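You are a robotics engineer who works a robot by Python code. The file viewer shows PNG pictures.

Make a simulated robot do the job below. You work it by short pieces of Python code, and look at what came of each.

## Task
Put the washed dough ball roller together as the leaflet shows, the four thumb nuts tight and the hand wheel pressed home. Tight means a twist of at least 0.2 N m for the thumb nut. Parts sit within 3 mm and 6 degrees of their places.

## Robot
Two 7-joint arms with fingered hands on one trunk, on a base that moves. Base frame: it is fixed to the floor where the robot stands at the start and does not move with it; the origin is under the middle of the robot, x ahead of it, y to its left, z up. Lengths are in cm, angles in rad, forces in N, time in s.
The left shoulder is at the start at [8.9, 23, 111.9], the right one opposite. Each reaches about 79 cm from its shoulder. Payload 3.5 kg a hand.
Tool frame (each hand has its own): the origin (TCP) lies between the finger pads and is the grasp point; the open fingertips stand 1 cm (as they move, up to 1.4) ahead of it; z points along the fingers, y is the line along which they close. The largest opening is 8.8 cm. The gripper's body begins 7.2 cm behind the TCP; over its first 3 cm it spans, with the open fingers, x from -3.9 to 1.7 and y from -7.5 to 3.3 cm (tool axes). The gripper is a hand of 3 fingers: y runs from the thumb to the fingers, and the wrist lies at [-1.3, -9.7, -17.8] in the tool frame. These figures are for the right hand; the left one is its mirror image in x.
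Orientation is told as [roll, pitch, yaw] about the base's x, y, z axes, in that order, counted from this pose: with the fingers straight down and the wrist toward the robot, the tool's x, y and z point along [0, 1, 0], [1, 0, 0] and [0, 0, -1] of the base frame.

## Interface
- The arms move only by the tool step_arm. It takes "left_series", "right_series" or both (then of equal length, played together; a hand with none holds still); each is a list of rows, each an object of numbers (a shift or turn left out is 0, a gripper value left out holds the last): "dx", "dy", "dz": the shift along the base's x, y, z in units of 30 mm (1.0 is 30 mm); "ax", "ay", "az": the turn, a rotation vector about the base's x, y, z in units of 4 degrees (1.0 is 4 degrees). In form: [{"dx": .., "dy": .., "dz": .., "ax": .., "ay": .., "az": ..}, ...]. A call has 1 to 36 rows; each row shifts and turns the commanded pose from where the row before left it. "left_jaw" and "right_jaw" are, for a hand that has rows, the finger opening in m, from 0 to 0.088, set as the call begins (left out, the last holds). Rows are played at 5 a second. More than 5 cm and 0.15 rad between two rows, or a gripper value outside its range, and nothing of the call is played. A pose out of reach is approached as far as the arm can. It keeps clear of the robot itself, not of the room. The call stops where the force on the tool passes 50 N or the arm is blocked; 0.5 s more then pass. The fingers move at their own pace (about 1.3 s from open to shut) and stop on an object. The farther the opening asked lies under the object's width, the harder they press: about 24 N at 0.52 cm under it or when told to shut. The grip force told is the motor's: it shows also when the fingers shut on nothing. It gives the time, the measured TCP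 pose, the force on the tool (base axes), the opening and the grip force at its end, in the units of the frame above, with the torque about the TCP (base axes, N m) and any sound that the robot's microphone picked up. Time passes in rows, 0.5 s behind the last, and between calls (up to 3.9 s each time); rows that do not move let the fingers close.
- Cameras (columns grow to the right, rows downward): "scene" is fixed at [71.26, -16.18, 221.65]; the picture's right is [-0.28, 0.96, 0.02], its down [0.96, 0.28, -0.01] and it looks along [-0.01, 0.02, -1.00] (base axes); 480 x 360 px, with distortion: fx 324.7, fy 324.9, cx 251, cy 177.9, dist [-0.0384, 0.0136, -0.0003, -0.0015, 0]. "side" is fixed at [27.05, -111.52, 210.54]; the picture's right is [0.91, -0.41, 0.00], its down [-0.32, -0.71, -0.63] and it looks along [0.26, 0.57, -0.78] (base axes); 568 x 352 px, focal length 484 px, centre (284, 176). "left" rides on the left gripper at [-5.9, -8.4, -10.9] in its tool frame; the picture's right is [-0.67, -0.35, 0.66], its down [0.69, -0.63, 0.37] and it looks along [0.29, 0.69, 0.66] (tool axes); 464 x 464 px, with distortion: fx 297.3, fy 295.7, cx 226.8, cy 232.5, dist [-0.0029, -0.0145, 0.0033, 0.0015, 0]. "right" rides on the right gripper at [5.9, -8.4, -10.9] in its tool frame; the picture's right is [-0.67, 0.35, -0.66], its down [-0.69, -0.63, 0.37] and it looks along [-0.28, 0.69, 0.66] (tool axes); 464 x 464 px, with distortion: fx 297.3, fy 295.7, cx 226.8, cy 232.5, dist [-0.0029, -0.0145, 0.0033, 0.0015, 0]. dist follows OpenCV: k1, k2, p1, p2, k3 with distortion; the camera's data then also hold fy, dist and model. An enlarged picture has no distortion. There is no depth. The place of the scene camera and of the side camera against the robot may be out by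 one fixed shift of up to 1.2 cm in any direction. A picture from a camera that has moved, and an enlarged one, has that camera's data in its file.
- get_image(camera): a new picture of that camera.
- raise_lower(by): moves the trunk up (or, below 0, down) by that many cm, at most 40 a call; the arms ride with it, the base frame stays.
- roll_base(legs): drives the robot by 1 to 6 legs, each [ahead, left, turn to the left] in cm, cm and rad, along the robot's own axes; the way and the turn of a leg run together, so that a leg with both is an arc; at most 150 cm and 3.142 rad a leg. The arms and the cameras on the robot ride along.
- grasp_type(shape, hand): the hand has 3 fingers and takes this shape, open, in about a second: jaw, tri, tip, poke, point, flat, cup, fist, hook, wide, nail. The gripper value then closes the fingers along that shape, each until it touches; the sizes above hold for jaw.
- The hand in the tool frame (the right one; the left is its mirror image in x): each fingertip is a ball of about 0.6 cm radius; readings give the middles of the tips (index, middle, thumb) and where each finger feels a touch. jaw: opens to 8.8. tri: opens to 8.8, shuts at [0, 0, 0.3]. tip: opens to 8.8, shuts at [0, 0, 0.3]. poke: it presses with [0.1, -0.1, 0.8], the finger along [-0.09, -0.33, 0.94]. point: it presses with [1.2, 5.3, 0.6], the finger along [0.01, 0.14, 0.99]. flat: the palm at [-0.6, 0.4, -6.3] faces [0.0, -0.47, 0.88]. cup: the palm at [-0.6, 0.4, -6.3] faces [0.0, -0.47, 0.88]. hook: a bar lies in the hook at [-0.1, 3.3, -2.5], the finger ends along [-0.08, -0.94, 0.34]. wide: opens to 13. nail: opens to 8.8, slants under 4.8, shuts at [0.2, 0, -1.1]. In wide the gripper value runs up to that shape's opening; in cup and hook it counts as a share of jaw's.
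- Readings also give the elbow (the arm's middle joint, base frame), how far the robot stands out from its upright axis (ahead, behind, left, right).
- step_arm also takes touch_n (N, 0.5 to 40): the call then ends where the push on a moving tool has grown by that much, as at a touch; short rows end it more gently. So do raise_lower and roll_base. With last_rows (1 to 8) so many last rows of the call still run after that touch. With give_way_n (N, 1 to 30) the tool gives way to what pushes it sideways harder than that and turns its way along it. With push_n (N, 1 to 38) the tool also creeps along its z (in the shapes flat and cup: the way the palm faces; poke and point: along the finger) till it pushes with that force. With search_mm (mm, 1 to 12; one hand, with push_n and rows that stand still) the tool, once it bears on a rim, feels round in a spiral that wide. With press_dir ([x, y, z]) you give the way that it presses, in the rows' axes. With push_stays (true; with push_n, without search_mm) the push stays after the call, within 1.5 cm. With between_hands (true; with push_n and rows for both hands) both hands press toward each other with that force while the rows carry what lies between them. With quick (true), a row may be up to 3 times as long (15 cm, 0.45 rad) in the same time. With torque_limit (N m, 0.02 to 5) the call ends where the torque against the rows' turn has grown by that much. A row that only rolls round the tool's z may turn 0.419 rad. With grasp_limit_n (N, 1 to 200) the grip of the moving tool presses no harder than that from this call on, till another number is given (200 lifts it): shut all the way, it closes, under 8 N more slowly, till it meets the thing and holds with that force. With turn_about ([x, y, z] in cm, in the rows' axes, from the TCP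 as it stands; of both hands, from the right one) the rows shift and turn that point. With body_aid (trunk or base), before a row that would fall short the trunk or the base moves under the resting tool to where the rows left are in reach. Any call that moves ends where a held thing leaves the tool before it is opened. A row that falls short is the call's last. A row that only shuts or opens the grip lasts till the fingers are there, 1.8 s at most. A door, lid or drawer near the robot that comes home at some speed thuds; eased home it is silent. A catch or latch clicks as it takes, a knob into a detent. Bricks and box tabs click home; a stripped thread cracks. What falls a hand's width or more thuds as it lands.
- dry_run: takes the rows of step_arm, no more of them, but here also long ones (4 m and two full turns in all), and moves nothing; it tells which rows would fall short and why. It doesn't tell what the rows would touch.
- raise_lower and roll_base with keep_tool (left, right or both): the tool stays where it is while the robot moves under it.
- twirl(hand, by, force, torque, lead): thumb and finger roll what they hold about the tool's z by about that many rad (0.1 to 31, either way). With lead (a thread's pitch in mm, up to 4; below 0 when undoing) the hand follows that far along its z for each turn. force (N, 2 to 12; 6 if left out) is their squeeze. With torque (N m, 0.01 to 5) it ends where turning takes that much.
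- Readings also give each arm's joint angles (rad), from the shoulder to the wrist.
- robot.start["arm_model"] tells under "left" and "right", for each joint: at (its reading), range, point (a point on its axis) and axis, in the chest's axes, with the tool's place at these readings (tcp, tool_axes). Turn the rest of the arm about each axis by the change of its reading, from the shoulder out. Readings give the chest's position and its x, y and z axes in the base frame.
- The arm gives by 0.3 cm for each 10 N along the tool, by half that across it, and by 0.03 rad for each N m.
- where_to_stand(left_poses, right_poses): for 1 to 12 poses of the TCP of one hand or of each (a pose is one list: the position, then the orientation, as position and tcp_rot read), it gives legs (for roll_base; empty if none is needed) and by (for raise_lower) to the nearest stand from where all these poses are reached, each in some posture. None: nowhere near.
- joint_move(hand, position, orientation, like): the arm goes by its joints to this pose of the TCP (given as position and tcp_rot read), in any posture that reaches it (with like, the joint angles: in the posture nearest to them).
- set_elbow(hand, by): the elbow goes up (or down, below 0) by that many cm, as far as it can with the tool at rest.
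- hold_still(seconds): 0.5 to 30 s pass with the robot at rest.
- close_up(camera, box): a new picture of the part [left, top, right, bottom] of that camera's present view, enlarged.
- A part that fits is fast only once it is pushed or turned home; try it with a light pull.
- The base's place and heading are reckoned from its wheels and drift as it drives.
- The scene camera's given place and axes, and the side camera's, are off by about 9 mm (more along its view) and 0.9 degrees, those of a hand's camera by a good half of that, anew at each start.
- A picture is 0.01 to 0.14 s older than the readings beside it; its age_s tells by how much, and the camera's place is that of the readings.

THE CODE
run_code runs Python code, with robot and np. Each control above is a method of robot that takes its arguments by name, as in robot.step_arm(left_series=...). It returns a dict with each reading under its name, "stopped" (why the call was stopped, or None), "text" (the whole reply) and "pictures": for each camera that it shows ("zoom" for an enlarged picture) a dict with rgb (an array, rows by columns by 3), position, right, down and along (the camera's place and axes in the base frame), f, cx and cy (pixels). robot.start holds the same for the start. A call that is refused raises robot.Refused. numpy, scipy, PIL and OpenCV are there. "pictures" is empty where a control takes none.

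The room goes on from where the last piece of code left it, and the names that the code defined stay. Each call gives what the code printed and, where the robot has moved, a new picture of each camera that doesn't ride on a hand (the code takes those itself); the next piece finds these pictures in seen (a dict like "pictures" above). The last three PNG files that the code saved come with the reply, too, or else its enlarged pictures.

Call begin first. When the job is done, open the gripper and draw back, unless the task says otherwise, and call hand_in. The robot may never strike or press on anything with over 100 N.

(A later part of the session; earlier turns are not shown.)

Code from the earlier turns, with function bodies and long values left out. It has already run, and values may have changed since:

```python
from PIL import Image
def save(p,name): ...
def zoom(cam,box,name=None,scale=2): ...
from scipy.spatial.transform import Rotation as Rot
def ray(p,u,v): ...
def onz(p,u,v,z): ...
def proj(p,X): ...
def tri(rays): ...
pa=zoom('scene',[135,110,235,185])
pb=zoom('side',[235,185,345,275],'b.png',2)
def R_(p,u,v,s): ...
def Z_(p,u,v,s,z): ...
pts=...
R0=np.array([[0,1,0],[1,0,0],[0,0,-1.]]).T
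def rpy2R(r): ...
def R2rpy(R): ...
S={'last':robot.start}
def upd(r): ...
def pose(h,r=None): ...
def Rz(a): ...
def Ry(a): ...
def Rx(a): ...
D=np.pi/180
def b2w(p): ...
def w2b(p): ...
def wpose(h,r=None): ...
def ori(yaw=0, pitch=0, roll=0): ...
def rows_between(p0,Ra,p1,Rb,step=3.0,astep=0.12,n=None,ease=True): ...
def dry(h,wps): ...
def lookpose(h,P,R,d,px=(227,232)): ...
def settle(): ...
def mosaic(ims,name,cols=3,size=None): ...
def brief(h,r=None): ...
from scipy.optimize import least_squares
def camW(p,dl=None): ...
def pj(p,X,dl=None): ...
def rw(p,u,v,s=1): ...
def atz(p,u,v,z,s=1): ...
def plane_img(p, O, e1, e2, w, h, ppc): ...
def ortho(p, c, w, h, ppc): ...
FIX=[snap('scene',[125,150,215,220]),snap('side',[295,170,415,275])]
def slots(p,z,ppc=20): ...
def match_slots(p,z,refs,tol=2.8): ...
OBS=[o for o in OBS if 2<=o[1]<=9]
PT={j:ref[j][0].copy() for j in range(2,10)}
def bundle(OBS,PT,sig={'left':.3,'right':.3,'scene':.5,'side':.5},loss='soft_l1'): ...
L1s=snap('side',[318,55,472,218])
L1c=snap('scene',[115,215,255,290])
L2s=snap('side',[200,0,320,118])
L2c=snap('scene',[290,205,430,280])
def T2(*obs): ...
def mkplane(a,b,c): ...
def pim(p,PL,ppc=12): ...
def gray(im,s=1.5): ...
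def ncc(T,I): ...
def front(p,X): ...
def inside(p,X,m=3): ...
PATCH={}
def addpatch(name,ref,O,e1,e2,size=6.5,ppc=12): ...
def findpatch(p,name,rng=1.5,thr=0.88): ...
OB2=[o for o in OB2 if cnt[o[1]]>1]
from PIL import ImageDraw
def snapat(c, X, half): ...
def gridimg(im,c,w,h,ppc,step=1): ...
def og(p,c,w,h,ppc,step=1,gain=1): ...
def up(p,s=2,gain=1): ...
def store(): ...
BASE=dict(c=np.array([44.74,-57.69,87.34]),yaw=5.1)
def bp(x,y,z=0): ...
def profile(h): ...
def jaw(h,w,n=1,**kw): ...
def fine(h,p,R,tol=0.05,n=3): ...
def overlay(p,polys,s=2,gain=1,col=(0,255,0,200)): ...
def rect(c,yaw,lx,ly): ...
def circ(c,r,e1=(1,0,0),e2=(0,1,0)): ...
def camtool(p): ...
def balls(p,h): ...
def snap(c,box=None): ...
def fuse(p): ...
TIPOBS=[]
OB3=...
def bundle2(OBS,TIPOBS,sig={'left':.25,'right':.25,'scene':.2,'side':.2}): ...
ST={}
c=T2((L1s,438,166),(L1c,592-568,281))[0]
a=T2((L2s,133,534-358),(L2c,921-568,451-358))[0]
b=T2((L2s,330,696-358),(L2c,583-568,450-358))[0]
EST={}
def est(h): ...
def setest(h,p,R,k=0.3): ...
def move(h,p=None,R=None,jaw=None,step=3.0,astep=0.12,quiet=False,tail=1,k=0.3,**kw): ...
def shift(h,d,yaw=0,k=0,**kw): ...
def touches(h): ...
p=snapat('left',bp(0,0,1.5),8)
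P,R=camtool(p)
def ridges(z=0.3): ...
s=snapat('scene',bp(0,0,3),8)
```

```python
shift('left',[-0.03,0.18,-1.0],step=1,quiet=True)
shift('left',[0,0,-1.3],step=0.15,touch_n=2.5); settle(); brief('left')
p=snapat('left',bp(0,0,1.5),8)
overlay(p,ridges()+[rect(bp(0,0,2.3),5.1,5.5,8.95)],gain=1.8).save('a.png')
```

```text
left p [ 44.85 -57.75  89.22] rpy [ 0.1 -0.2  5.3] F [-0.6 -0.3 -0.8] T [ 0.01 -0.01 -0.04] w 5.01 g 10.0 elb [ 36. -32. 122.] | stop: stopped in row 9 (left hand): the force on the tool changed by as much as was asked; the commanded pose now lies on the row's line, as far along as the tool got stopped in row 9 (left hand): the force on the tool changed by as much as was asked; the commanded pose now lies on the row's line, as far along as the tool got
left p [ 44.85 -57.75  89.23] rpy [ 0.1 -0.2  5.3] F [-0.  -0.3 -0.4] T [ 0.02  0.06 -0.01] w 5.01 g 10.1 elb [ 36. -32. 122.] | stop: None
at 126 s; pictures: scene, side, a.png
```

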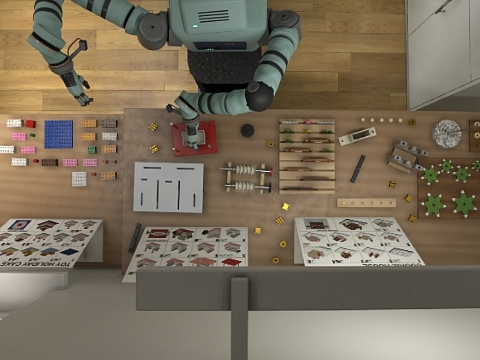

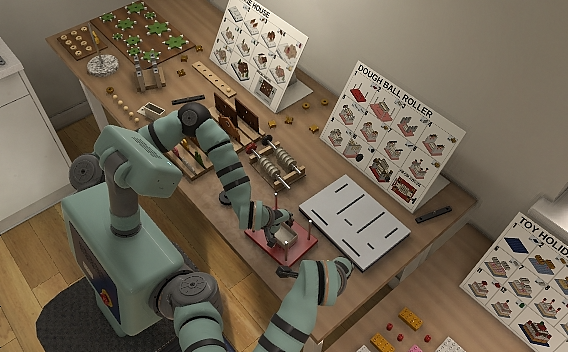

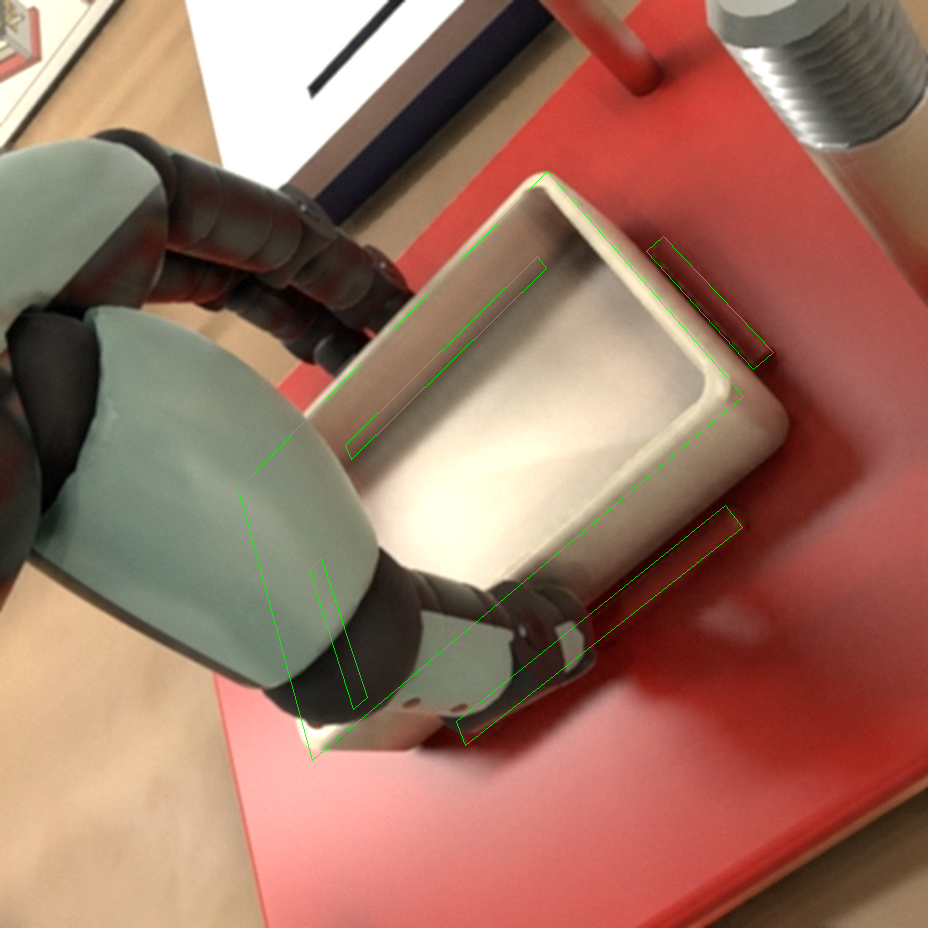

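```python
def brief(h,r=None):
    r=r or S['last']; p,R=wpose(h,r); e=Rot.from_matrix(R@R0.T).as_euler('xyz')/D
    F=Rz(S['a'])@np.array(r.get(h+'_mean force',r[h+'_ft_force']))
    T=Rz(S['a'])@np.array(r[h+'_ft_torque'])
    extra=[l for l in r['text'].split('\n') if not l.startswith(('left_','right_','time_s','trunk travel','robot x','stands out','chest ')) and 'joints allow' not in l and l!=r['stopped']]
    st=r['stopped']; st=st.replace('; the commanded pose now lies on the row\'s line, as far along as the tool got','') if st else st
    print(h,'p',np.round(p,2),'rpy',np.round(e,1),'F',np.round(F,1),'T',np.round(T,2),'w',r[h+'_gripper_width'],'g',r[h+'_gripper_force'],'elb',np.round(b2w(r[h+'_elbow'])),'| stop:',st,*extra)
shift('left',[0,0,-0.1],tail=3)
jaw('left',7.2); shift('left',[0,0,14],step=2,quiet=True)
move('left',[42,-25,112],ori(0))
s=snapat('scene',bp(0,0,1),8); s2=snapat('side',bp(0,0,1),8)
mosaic([overlay(s,[rect(bp(0,0,2.35),5.1,5.5,8.95)],1.5),overlay(s2,[rect(bp(0,0,2.35),5.1,5.5,8.95)],1.5)],'a.png',cols=2)
f1=snapat('scene',[52,31,90],9); f2=snapat('side',[52,31,90],9)
up(f1,2.4,1.2).save('b.png'); up(f2,2,1.2).save('c.png')
```

```text
left p [ 44.77 -57.71  89.16] rpy [-0.1 -0.1  5.4] F [-0.4 -0.1  2.6] T [ 0.01 -0.    0.01] w 5.01 g 10.3 elb [ 36. -32. 121.] | stop: None
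left p [ 41.77 -24.88 111.74] rpy [ 0.   0.3 -0.2] F [ 0.6 -0.6  0.3] T [ 0.01 -0.03  0.  ] w 7.16 g 0.0 elb [ 19.   2. 125.] | stop: None
at 133 s; pictures: scene, side, a.png, b.png, c.png
```

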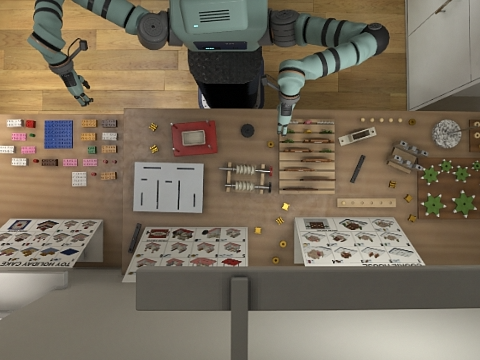

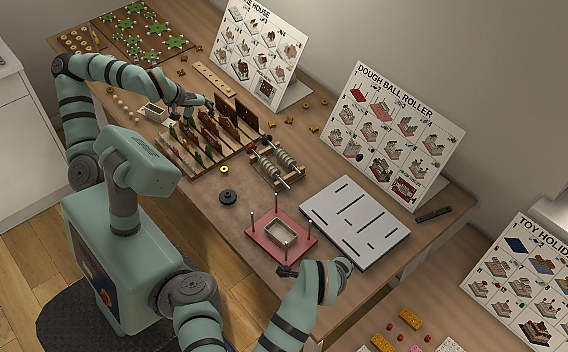

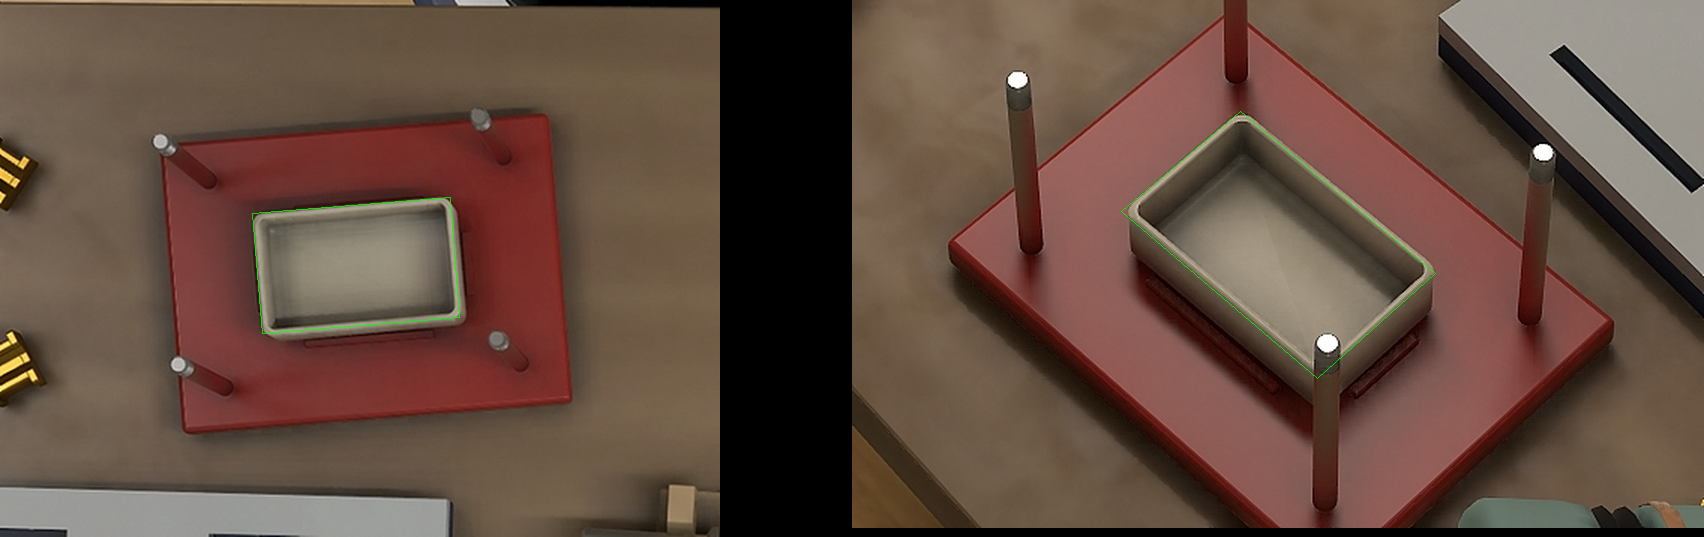

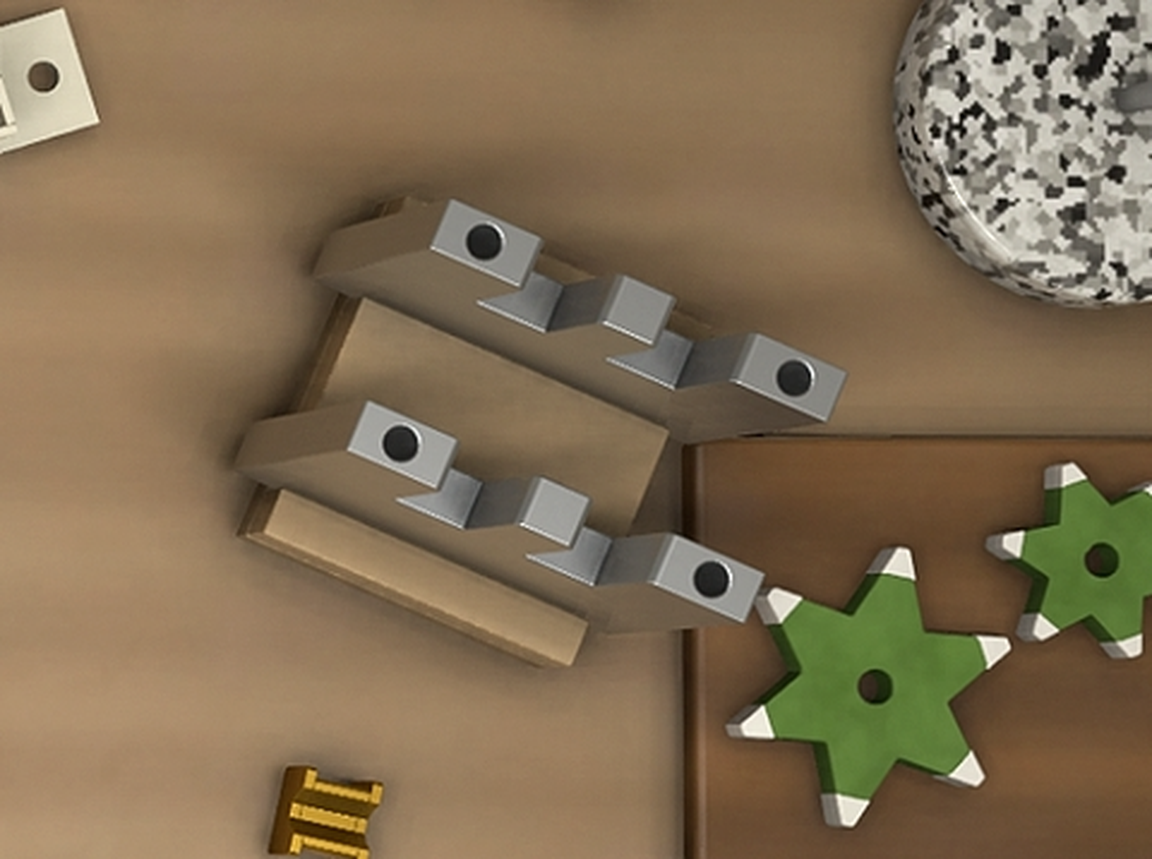

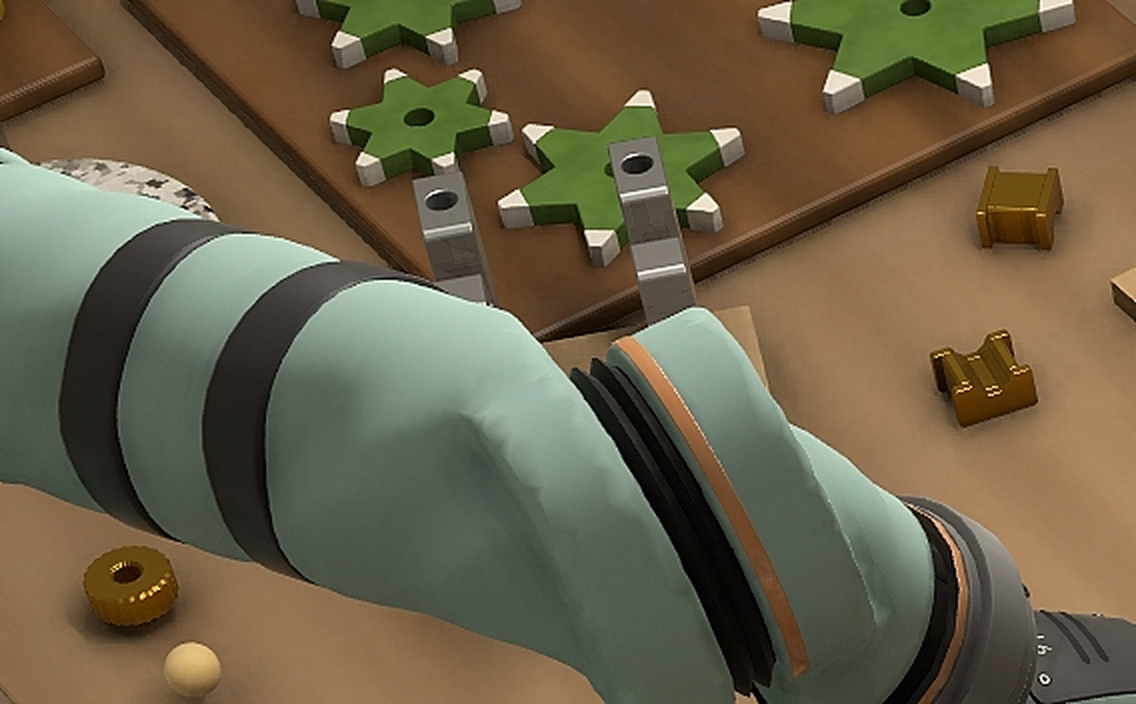

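```python
h1=T2((f1,795,377,2.4),(f2,441,199,2)); h2=T2((f1,712,578,2.4),(f2,637,163,2)); print(h1,h2)
zt=(h1[0][2]+h2[0][2])/2
FR=[]
for a,b in [((485,241),(795,377)),((401,442),(712,578))]:
    A=atz(f1,*a,zt,2.4);B=atz(f1,*b,zt,2.4); d=B-A; print(A,B,np.linalg.norm(d),(A+B)/2,np.degrees(np.arctan2(d[1],d[0]))); FR.append(((A+B)/2,np.degrees(np.arctan2(d[1],d[0]))))
c,y=FR[0]; e=Rz(y*D)@[1,0,0]; n=Rz(y*D)@[0,-1,0]
im,_=plane_img(f1,c,e,-np.cross([0,0,1],e),14,5,80); I=Image.fromarray(im); d=ImageDraw.Draw(I,'RGBA')
for k in range(-7,8): d.line([((k+7)*80,0),((k+7)*80,400)],fill=(0,255,255,70))
for k in range(-2,3): d.line([(0,(k+2.5)*80),(1120,(k+2.5)*80)],fill=(0,255,255,70))
I.save('a.png')
c,y=FR[1]
im,_=plane_img(f1,c+n*0.8-[0,0,4],e,[0,0,-1],14,10,60); I=Image.fromarray(im); d=ImageDraw.Draw(I,'RGBA')
for k in range(-7,8): d.line([((k+7)*60,0),((k+7)*60,600)],fill=(0,255,255,70))
for k in range(0,10): d.line([(0,k*60),(1120,k*60)],fill=(0,255,255,70))
I.save('b.png')
def wts(**kw):
    r=robot.where_to_stand(**{h+'_poses':[list(map(float,w2b(p)))+list(map(float,R2rpy(Rz(-S['a'])@R))) for p,R in v] for h,v in kw.items()}); return r['text']
print(wts(left=[(FR[0][0],ori(-24)),(FR[1][0],ori(-24)),(FR[1][0]+[0,0,12],ori(-24))]))
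for hh,yaw in [('left',-84.9),('right',95.1)]:
  for y in (6.81,-6.81):
    print(hh,y,dry(hh,[(bp(0,y,22),ori(yaw)),(bp(0,y,7),ori(yaw))]).split('\n')[0])
```

```text
(array([50.822, 35.169, 94.189]), [0.026639228217097508, 0.026639228217090524]) (array([56.532, 32.762, 94.187]), [0.03962243476943222, 0.039622434769429005])
[47.017 26.386 94.188] [50.801 35.19  94.188] 9.583461621636832 [48.909 30.788 94.188] 66.73962405430466
[52.721 23.971 94.188] [56.502 32.792 94.188] 9.597296455826221 [54.611 28.382 94.188] 66.79435108934561
legs: [[7.5, 22.5, 0.0]]
by: 0.0
left 6.81 every row is in reach
left -6.81 every row is in reach
right 6.81 every row is in reach
right -6.81 every row is in reach
at 133 s; pictures: scene, side, a.png, b.png
```

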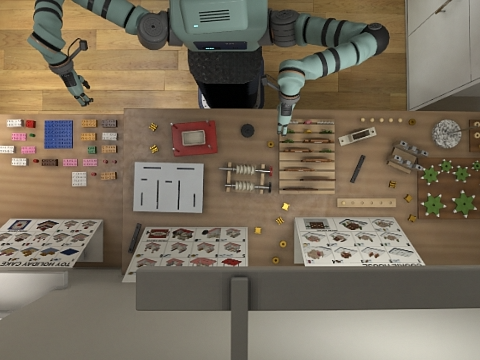

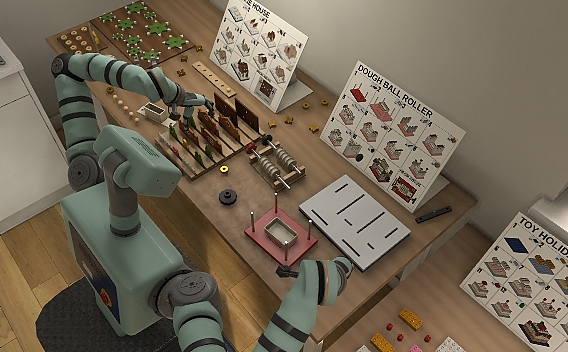

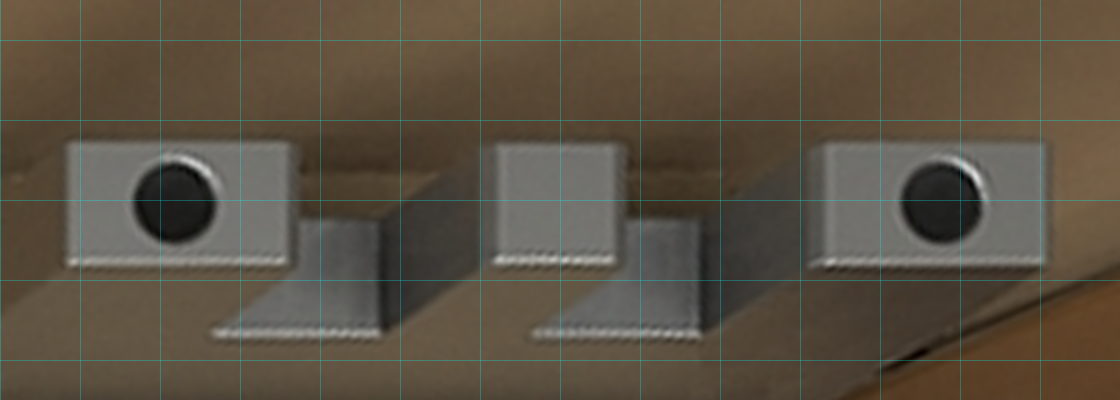

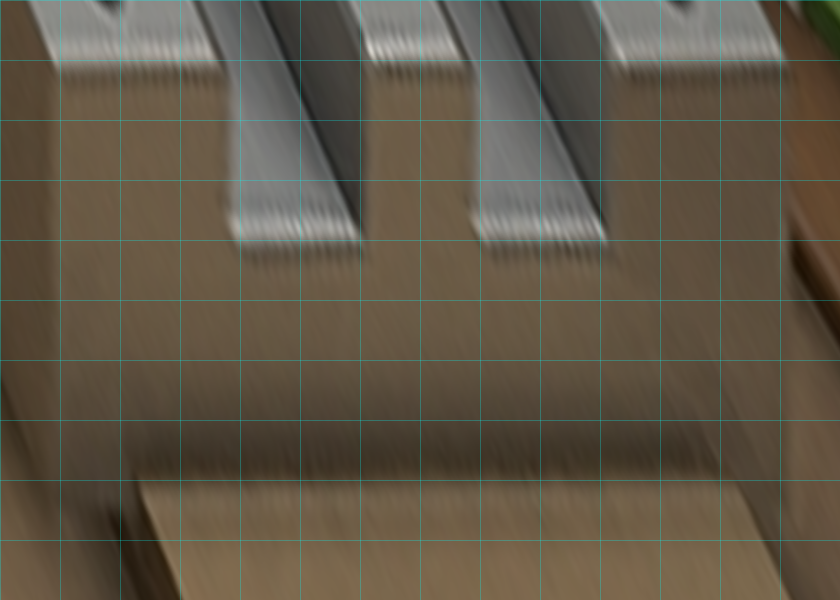

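```python
def robotW():
    x,y,th=S['last']['robot x, y, heading']; p=b2w([x,y,0]); return p[0],p[1],th+S['a']
def drive(X,Y,th=None):
    x,y,t=robotW(); d=Rz(-t)@np.array([X-x,Y-y,0]); 
    legs=[[float(d[0]),float(d[1]),0.]]
    if th is not None and abs(th-t)>0.02: legs.append([0,0,float(th-t)])
    r=upd(robot.roll_base(legs=legs)); EST.clear()
    if r['stopped']: print('STOP',r['stopped'])
    upd(robot.hold_still(seconds=1.0)); print('robot',np.round(robotW(),3))
# patches on the slotted plate, from the scene camera
zp=np.mean([PT[j][2] for j in range(2,10)])
for nm,c in dict(P0=(58.8,-62.5),P1=(60,-76),P2=(68,-60),P3=(64,-66),P4=(70,-77)).items():
    addpatch(nm,FIX[0],np.array([*c,zp]),np.array([0,-1.,0]),np.array([-1.,0,0]),size=7)
def reloc(cams=('left','right'),rng=3.0,verbose=True):
    ps=[snap(c) for c in cams]
    for it in range(3):
        ob=[(p,n,findpatch(p,n,rng if it==0 else 1.0,0.8 if it==0 else 0.88)) for p in ps for n in PATCH]; ob=[o for o in ob if o[2] is not None]
        if len(ob)<3: print('reloc: only',len(ob)); return
        c=np.array([*robotW()[:2],0])+[40,0,0]; a0,t0=S['a'],S['t'].copy()
        def app(x):
            a=a0+x[2]; t=Rz(x[2])@(t0-c)+c+[x[0],x[1],0]
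            for p in ps: p['a']=a; p['t']=t
            return a,t
        def res(x):
            app(x); return np.concatenate([(pj(p,PT[n])-uv)/0.5 for p,n,uv in ob]+[x/np.array([3,3,.03])])
        s=least_squares(res,np.zeros(3),loss='soft_l1',x_scale=[1,1,.01]); S['a'],S['t']=app(s.x)
        if it==0: first=s.x.copy()
    e=res(s.x)[:-3]*.5
    if verbose: print('reloc',np.round(first,3),[(o[0]['cam'][0],o[1]) for o in ob],'rms',np.round(np.sqrt((e**2).mean()),2),'robot',np.round(robotW(),3))
    return ps
settle(); a0,t0=S['a'],S['t'].copy(); reloc(); print(S['a'],S['t']); S['a'],S['t']=a0,t0
jaw('right',8.4)
move('left',[40,-25,116],ori(0),quiet=True); move('right',[36,-75,116],ori(10),quiet=True)
drive(4,-12)
ps=reloc()
mosaic([p['rgb'] for p in ps],'a.png')
```

```text
reloc [-0.089 -0.035 -0.001] [('l', 'A01'), ('l', 'A02'), ('l', 'A12'), ('l', 'B30'), ('r', 'A12'), ('r', 'A21'), ('r', 'A22'), ('r', 'A30'), ('r', 'A31'), ('r', 'A32'), ('r', 'P1'), ('r', 'P2'), ('r', 'P3'), ('r', 'P4')] rms 0.26 robot [  0.276 -46.073   0.022]
-0.28409380034122816 [-0.093 -0.097  0.   ]
robot [  4.359 -11.94    0.014]
reloc [-0.118 -0.221  0.003] [('l', 'B00'), ('l', 'B10'), ('l', 'B11'), ('l', 'B12'), ('l', 'B20'), ('l', 'B21'), ('l', 'B22'), ('l', 'B31'), ('l', 'B32'), ('r', 'A00'), ('r', 'A01'), ('r', 'A02'), ('r', 'B32'), ('r', 'P1'), ('r', 'P4')] rms 0.19 robot [  4.241 -12.284   0.017]
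at 140 s; pictures: scene, side, a.png
```

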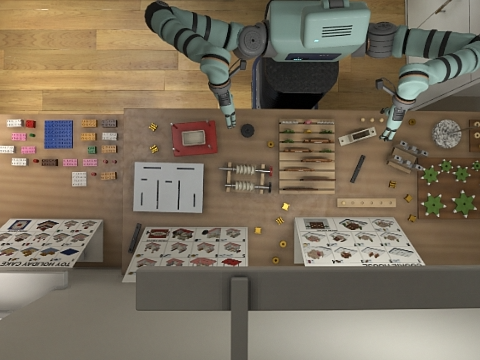

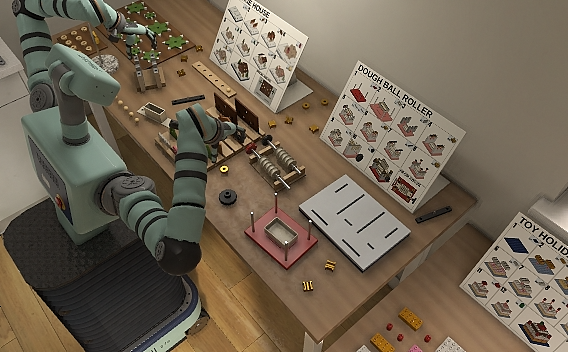

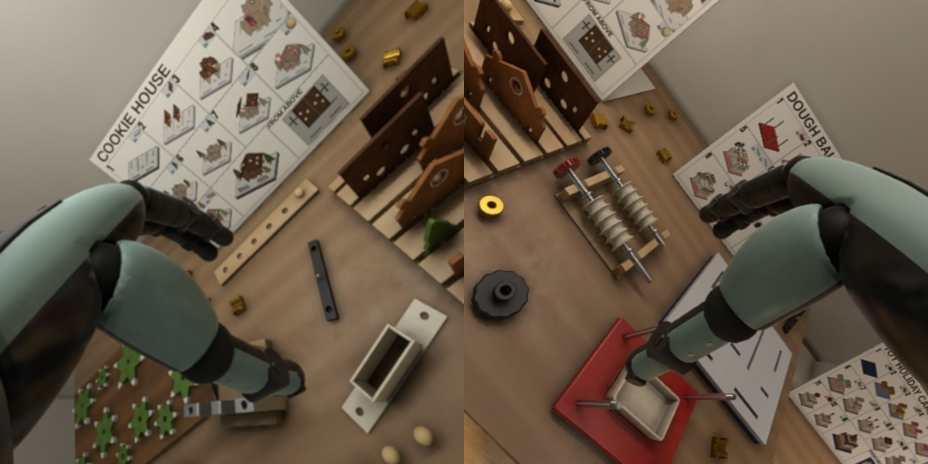

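```python
FH=7.8
def frame_model(c,R):   # c: middle of the top face; R columns: along, across, up
    f=lambda x,y,z: np.array(c)+R@np.array([x,y,z],float)
    prof=[(-6.15,-FH),(-6.15,0),(-3.2,0),(-3.1,-3),(-0.9,-3),(-0.8,0),(0.8,0),(0.9,-3),(3.1,-3),(3.2,0),(6.15,0),(6.15,-FH),(-6.15,-FH)]
    return [np.array([f(x,y,z) for x,z in prof]) for y in(-.8,.8)]+[circ(f(s*4.8,0,0),.5,R[:,0],R[:,1]) for s in(-1,1)]
c,y=FR[1]
print(dry('left',[(c+[0,0,12],ori(y-90)),(c+[0,0,-3.8],ori(y-90))]).split('\n')[0])
move('left',c+[0,0,12],ori(y-90),jaw=3.2,quiet=True); move('left',c+[0,0,3],ori(y-90)); settle()
p=snapat('left',c-[0,0,2],10)
overlay(p,frame_model(c,Rz(y*D))+frame_model(FR[0][0],Rz(y*D)),gain=1.3).save('a.png')
```

```text
every row is in reach
left p [54.67 28.24 97.04] rpy [  0.1   0.  -23.2] F [ 0.1 -0.1  0.4] T [-0.   -0.01  0.04] w 3.25 g 0.1 elb [ 18.  39. 119.] | stop: None
at 145 s; pictures: scene, side, a.png
```

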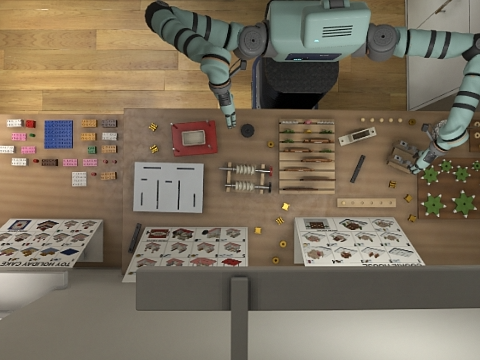

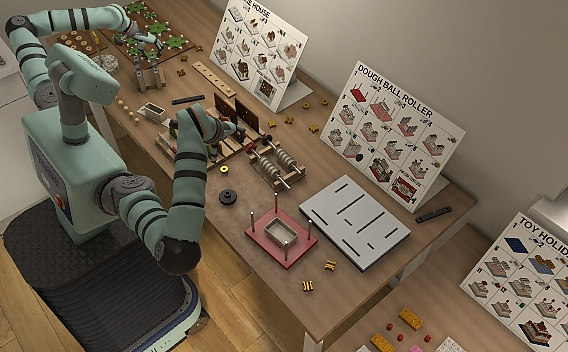

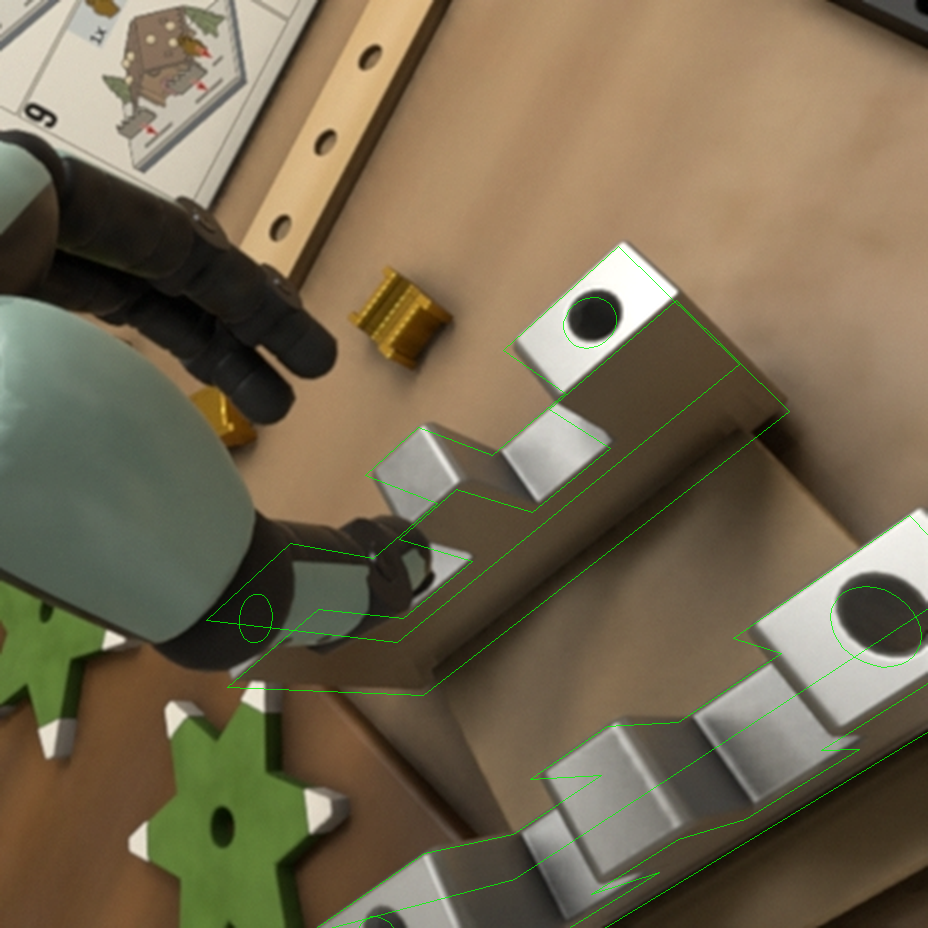

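```python
def cprint(h): print(h,'touch',S['last'].get(h+'_touch'),'tips',S['last'][h+'_fingertips'])
g=c+Rz((y-90)*D)@[0.1,0,0]+[0,0,-3.6]
move('left',g,ori(y-90),step=1,touch_n=4)
jaw('left',0,grasp_limit_n=200); settle(); brief('left'); cprint('left')
zpick=est('left')[0][2]
shift('left',[0,0,1],step=0.3,tail=3); shift('left',[0,0,11],step=1.5,tail=3); cprint('left')
p=snapat('left',est('left')[0],9); P,R=camtool(p)
overlay(p,frame_model(P+[0,0,3.6],Rz(y*D)),gain=1.3).save('a.png')
```

```text
left p [54.73 28.36 90.5 ] rpy [  0.1   0.1 -23.2] F [-0.5  0.   0.4] T [-0.02 -0.03 -0.04] w 3.25 g 0.0 elb [ 20.  39. 118.] | stop: None
left p [54.73 28.33 90.51] rpy [  0.    0.  -23.4] F [ 0.2 -0.6 -0.2] T [-0.   -0.05 -0.07] w 0.95 g 24.4 elb [ 20.  39. 118.] | stop: None
left touch [[-0.42, 0.62, 0.28], [1.02, 0.57, 0.27], [0.1, -0.86, 0.21]] tips [[-0.44, 1.03, 0.35], [1.06, 1.01, 0.33], [-0.02, -1.33, 0.25]]
left p [54.77 28.54 91.5 ] rpy [  0.1   0.  -23.2] F [-0.2  0.  -2.9] T [ 0.05 -0.01  0.01] w 0.93 g 24.4 elb [ 19.  40. 118.] | stop: None
left p [ 54.71  28.45 102.59] rpy [  0.    0.  -23.4] F [-0.   0.5 -2.6] T [0.03 0.   0.01] w 0.93 g 23.9 elb [ 18.  39. 120.] | stop: None
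left touch [[-0.37, 0.72, 0.27], [0.89, 0.58, 0.3], [0.13, -0.89, 0.18]] tips [[-0.41, 0.86, 0.34], [0.73, 0.95, 0.27], [-0.02, -1.33, 0.25]]
at 154 s; pictures: scene, side, a.png
```

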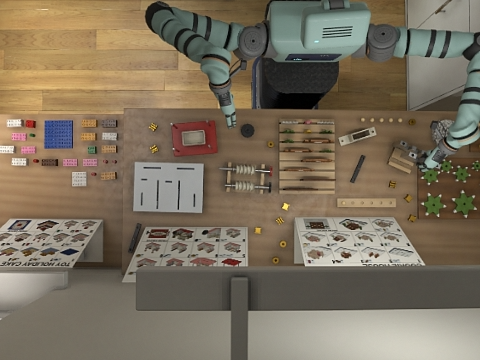

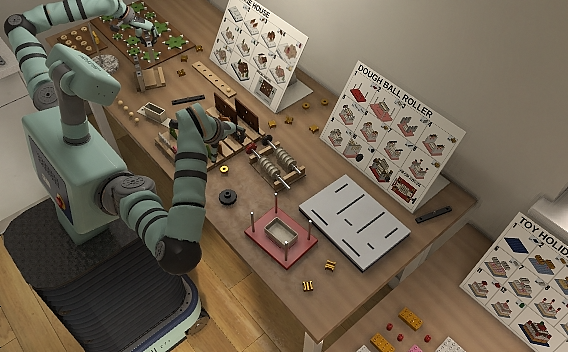

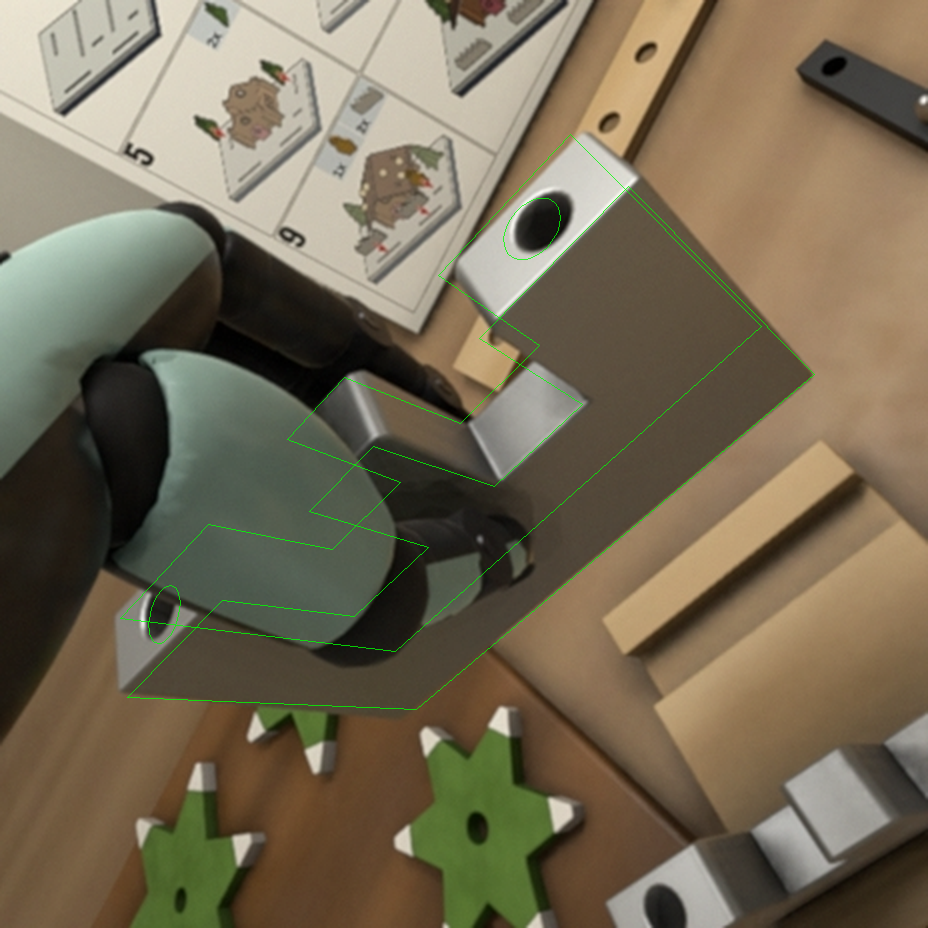

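```python
def pnp(obs,c0,R0_,prior=(0.5,0.1),extra=None):
    # obs: (picture, model point, (u,v), scale)
    def res(x):
        R=Rot.from_rotvec(x[3:6]).as_matrix()@R0_
        return np.concatenate([(pj(p,c0+x[:3]+R@np.array(m,float))-((np.array(uv)+.5)/s-.5))/1.0 for p,m,uv,s in obs]+[x[:3]/prior[0],x[3:6]/prior[1]])
    s=least_squares(res,np.zeros(6)); x=s.x
    print('shift',x[:3],'rot deg',x[3:]/D,'res',np.round(res(x)[:-6],1))
    return c0+x[:3],Rot.from_rotvec(x[3:6]).as_matrix()@R0_
obs=[(p,m,uv,2) for m,uv in [((-4.8,0,0),(543,222)),((-6.15,.77,0),(637,177)),((-6.15,-.77,0),(585,131)),((-6.15,.77,-FH),(814,375)),((6.15,.77,-FH),(413,717)),((6.15,.77,0),(119,690)),((-3.1,.77,-3),(588,402)),((-.9,.77,-3),(503,481))]]
cf,Rf=pnp(obs,P+[0,0,3.6],Rz(y*D))
INH=(R.T@(cf-P),R.T@Rf); print(INH)
move('left',[48,12,114],ori(-50),quiet=True,step=2)
move('left',[46,0,114],ori(-84.9),step=2)
drive(2,-48); ps=reloc(); cprint('left')
mosaic([p['rgb'] for p in ps],'a.png')
```

```text
shift [-0.052 -0.18   0.006] rot deg [1.933 0.142 0.734] res [-0.1 -0.5  1.4 -0.1 -1.  -0.5  0.4  1.7 -0.6 -0.4  2.   0.8 -0.2 -1.
 -2.3  0.3]
(array([-0.184,  0.02 , -3.606]), array([[ 0.999, -0.015, -0.029],
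       [-0.015, -1.   ,  0.015],
       [-0.03 , -0.014, -0.999]]))
left p [ 46.12  -0.01 113.91] rpy [  0.    0.1 -85. ] F [ 0.6  0.  -2.5] T [ 0.01 -0.01 -0.02] w 0.93 g 24.3 elb [ 29.  32. 125.] | stop: None
robot [  1.993 -49.134   0.019]
reloc [-0.081  0.386 -0.002] [('r', 'A02'), ('r', 'A11'), ('r', 'A12'), ('r', 'A20'), ('r', 'A21'), ('r', 'A22'), ('r', 'A30'), ('r', 'A31'), ('r', 'A32'), ('r', 'P1'), ('r', 'P2'), ('r', 'P3'), ('r', 'P4')] rms 0.07 robot [  1.912 -48.619   0.017]
left touch [[-0.44, 0.57, 0.3], [0.8, 0.6, 0.34], [-0.05, -1.05, 0.21]] tips [[-0.46, 0.8, 0.28], [0.73, 0.95, 0.27], [-0.02, -1.33, 0.25]]
at 163 s; pictures: scene, side, a.png
```

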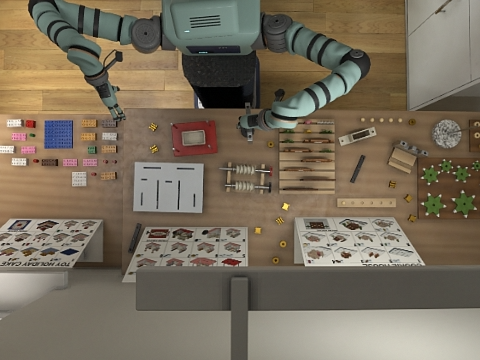

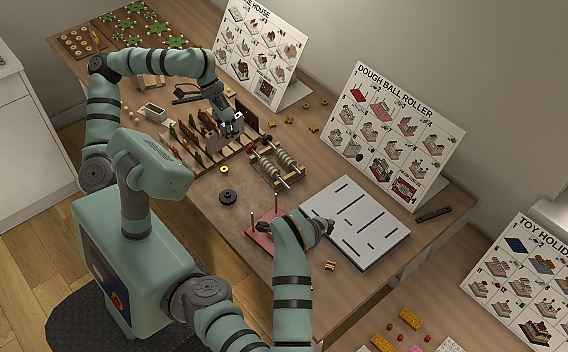

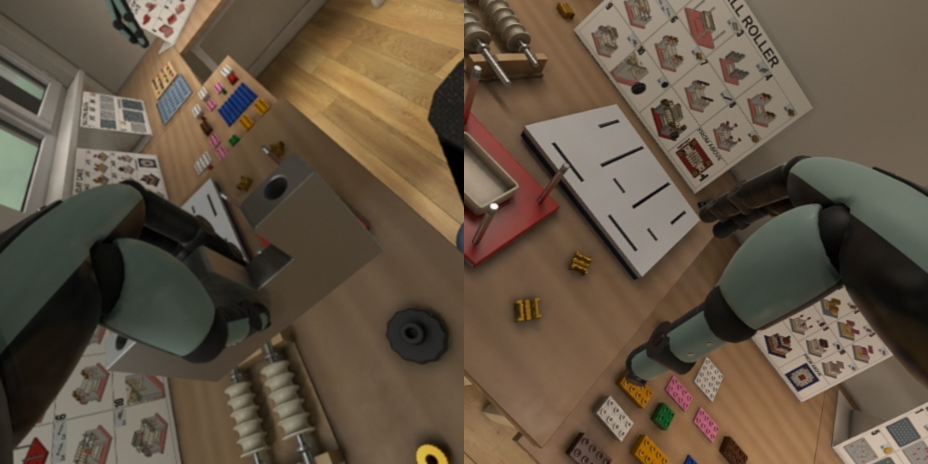

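```python
def toolfor(c,R,INH):
    Rt=R@INH[1].T; return np.array(c)-Rt@INH[0],Rt
def held(h,INH):
    P,R=est(h); return P+R@INH[0],R@INH[1]
SH=9.8
def studs():
    return [circ(bp(x,y,SH),0.29) for x in(-4.79,4.79) for y in(-6.81,6.81)]+[circ(bp(x,y,0),0.4) for x in(-4.79,4.79) for y in(-6.81,6.81)]
Rb=Rz(BASE['yaw']*D)
Ro=ori(55,-15); q=lookpose('right',bp(0,-6.8,11),Ro,30,(150,190)); print(q,dry('right',[(q,Ro)]).split('\n')[0])
move('right',q,Ro)
P,R=toolfor(bp(0,-6.81,SH+FH+8),Rb,INH); move('left',P,R,quiet=True,step=2)
P,R=toolfor(bp(0,-6.81,SH+FH+2.0),Rb,INH); move('left',P,R,step=1.5); settle()
cf,Rf=held('left',INH)
pl=snapat('left',cf-[0,0,5],10); pr=snapat('right',cf-[0,0,6],9); ps=snapat('scene',cf,7)
M=frame_model(cf,Rf)+studs()
overlay(pl,M,gain=1.3).save('a.png'); overlay(pr,M,gain=1.3).save('b.png'); overlay(ps,M,gain=1.2).save('c.png')
```

```text
[ 41.781 -79.373 106.348] every row is in reach
right p [ 41.74 -79.53 106.4 ] rpy [  0.  -15.5  54.6] F [1.  0.2 0.5] T [-0.02  0.02  0.  ] w 8.08 g 0.1 elb [   7. -100.  119.] | stop: None
left p [ 45.31 -64.63 103.33] rpy [ -1.9  -1.  -85.8] F [ 0.3  0.8 -2.5] T [-0.02 -0.03  0.  ] w 0.78 g 24.1 elb [ 39. -27. 123.] | stop: None
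at 171 s; pictures: scene, side, a.png, b.png, c.png
```

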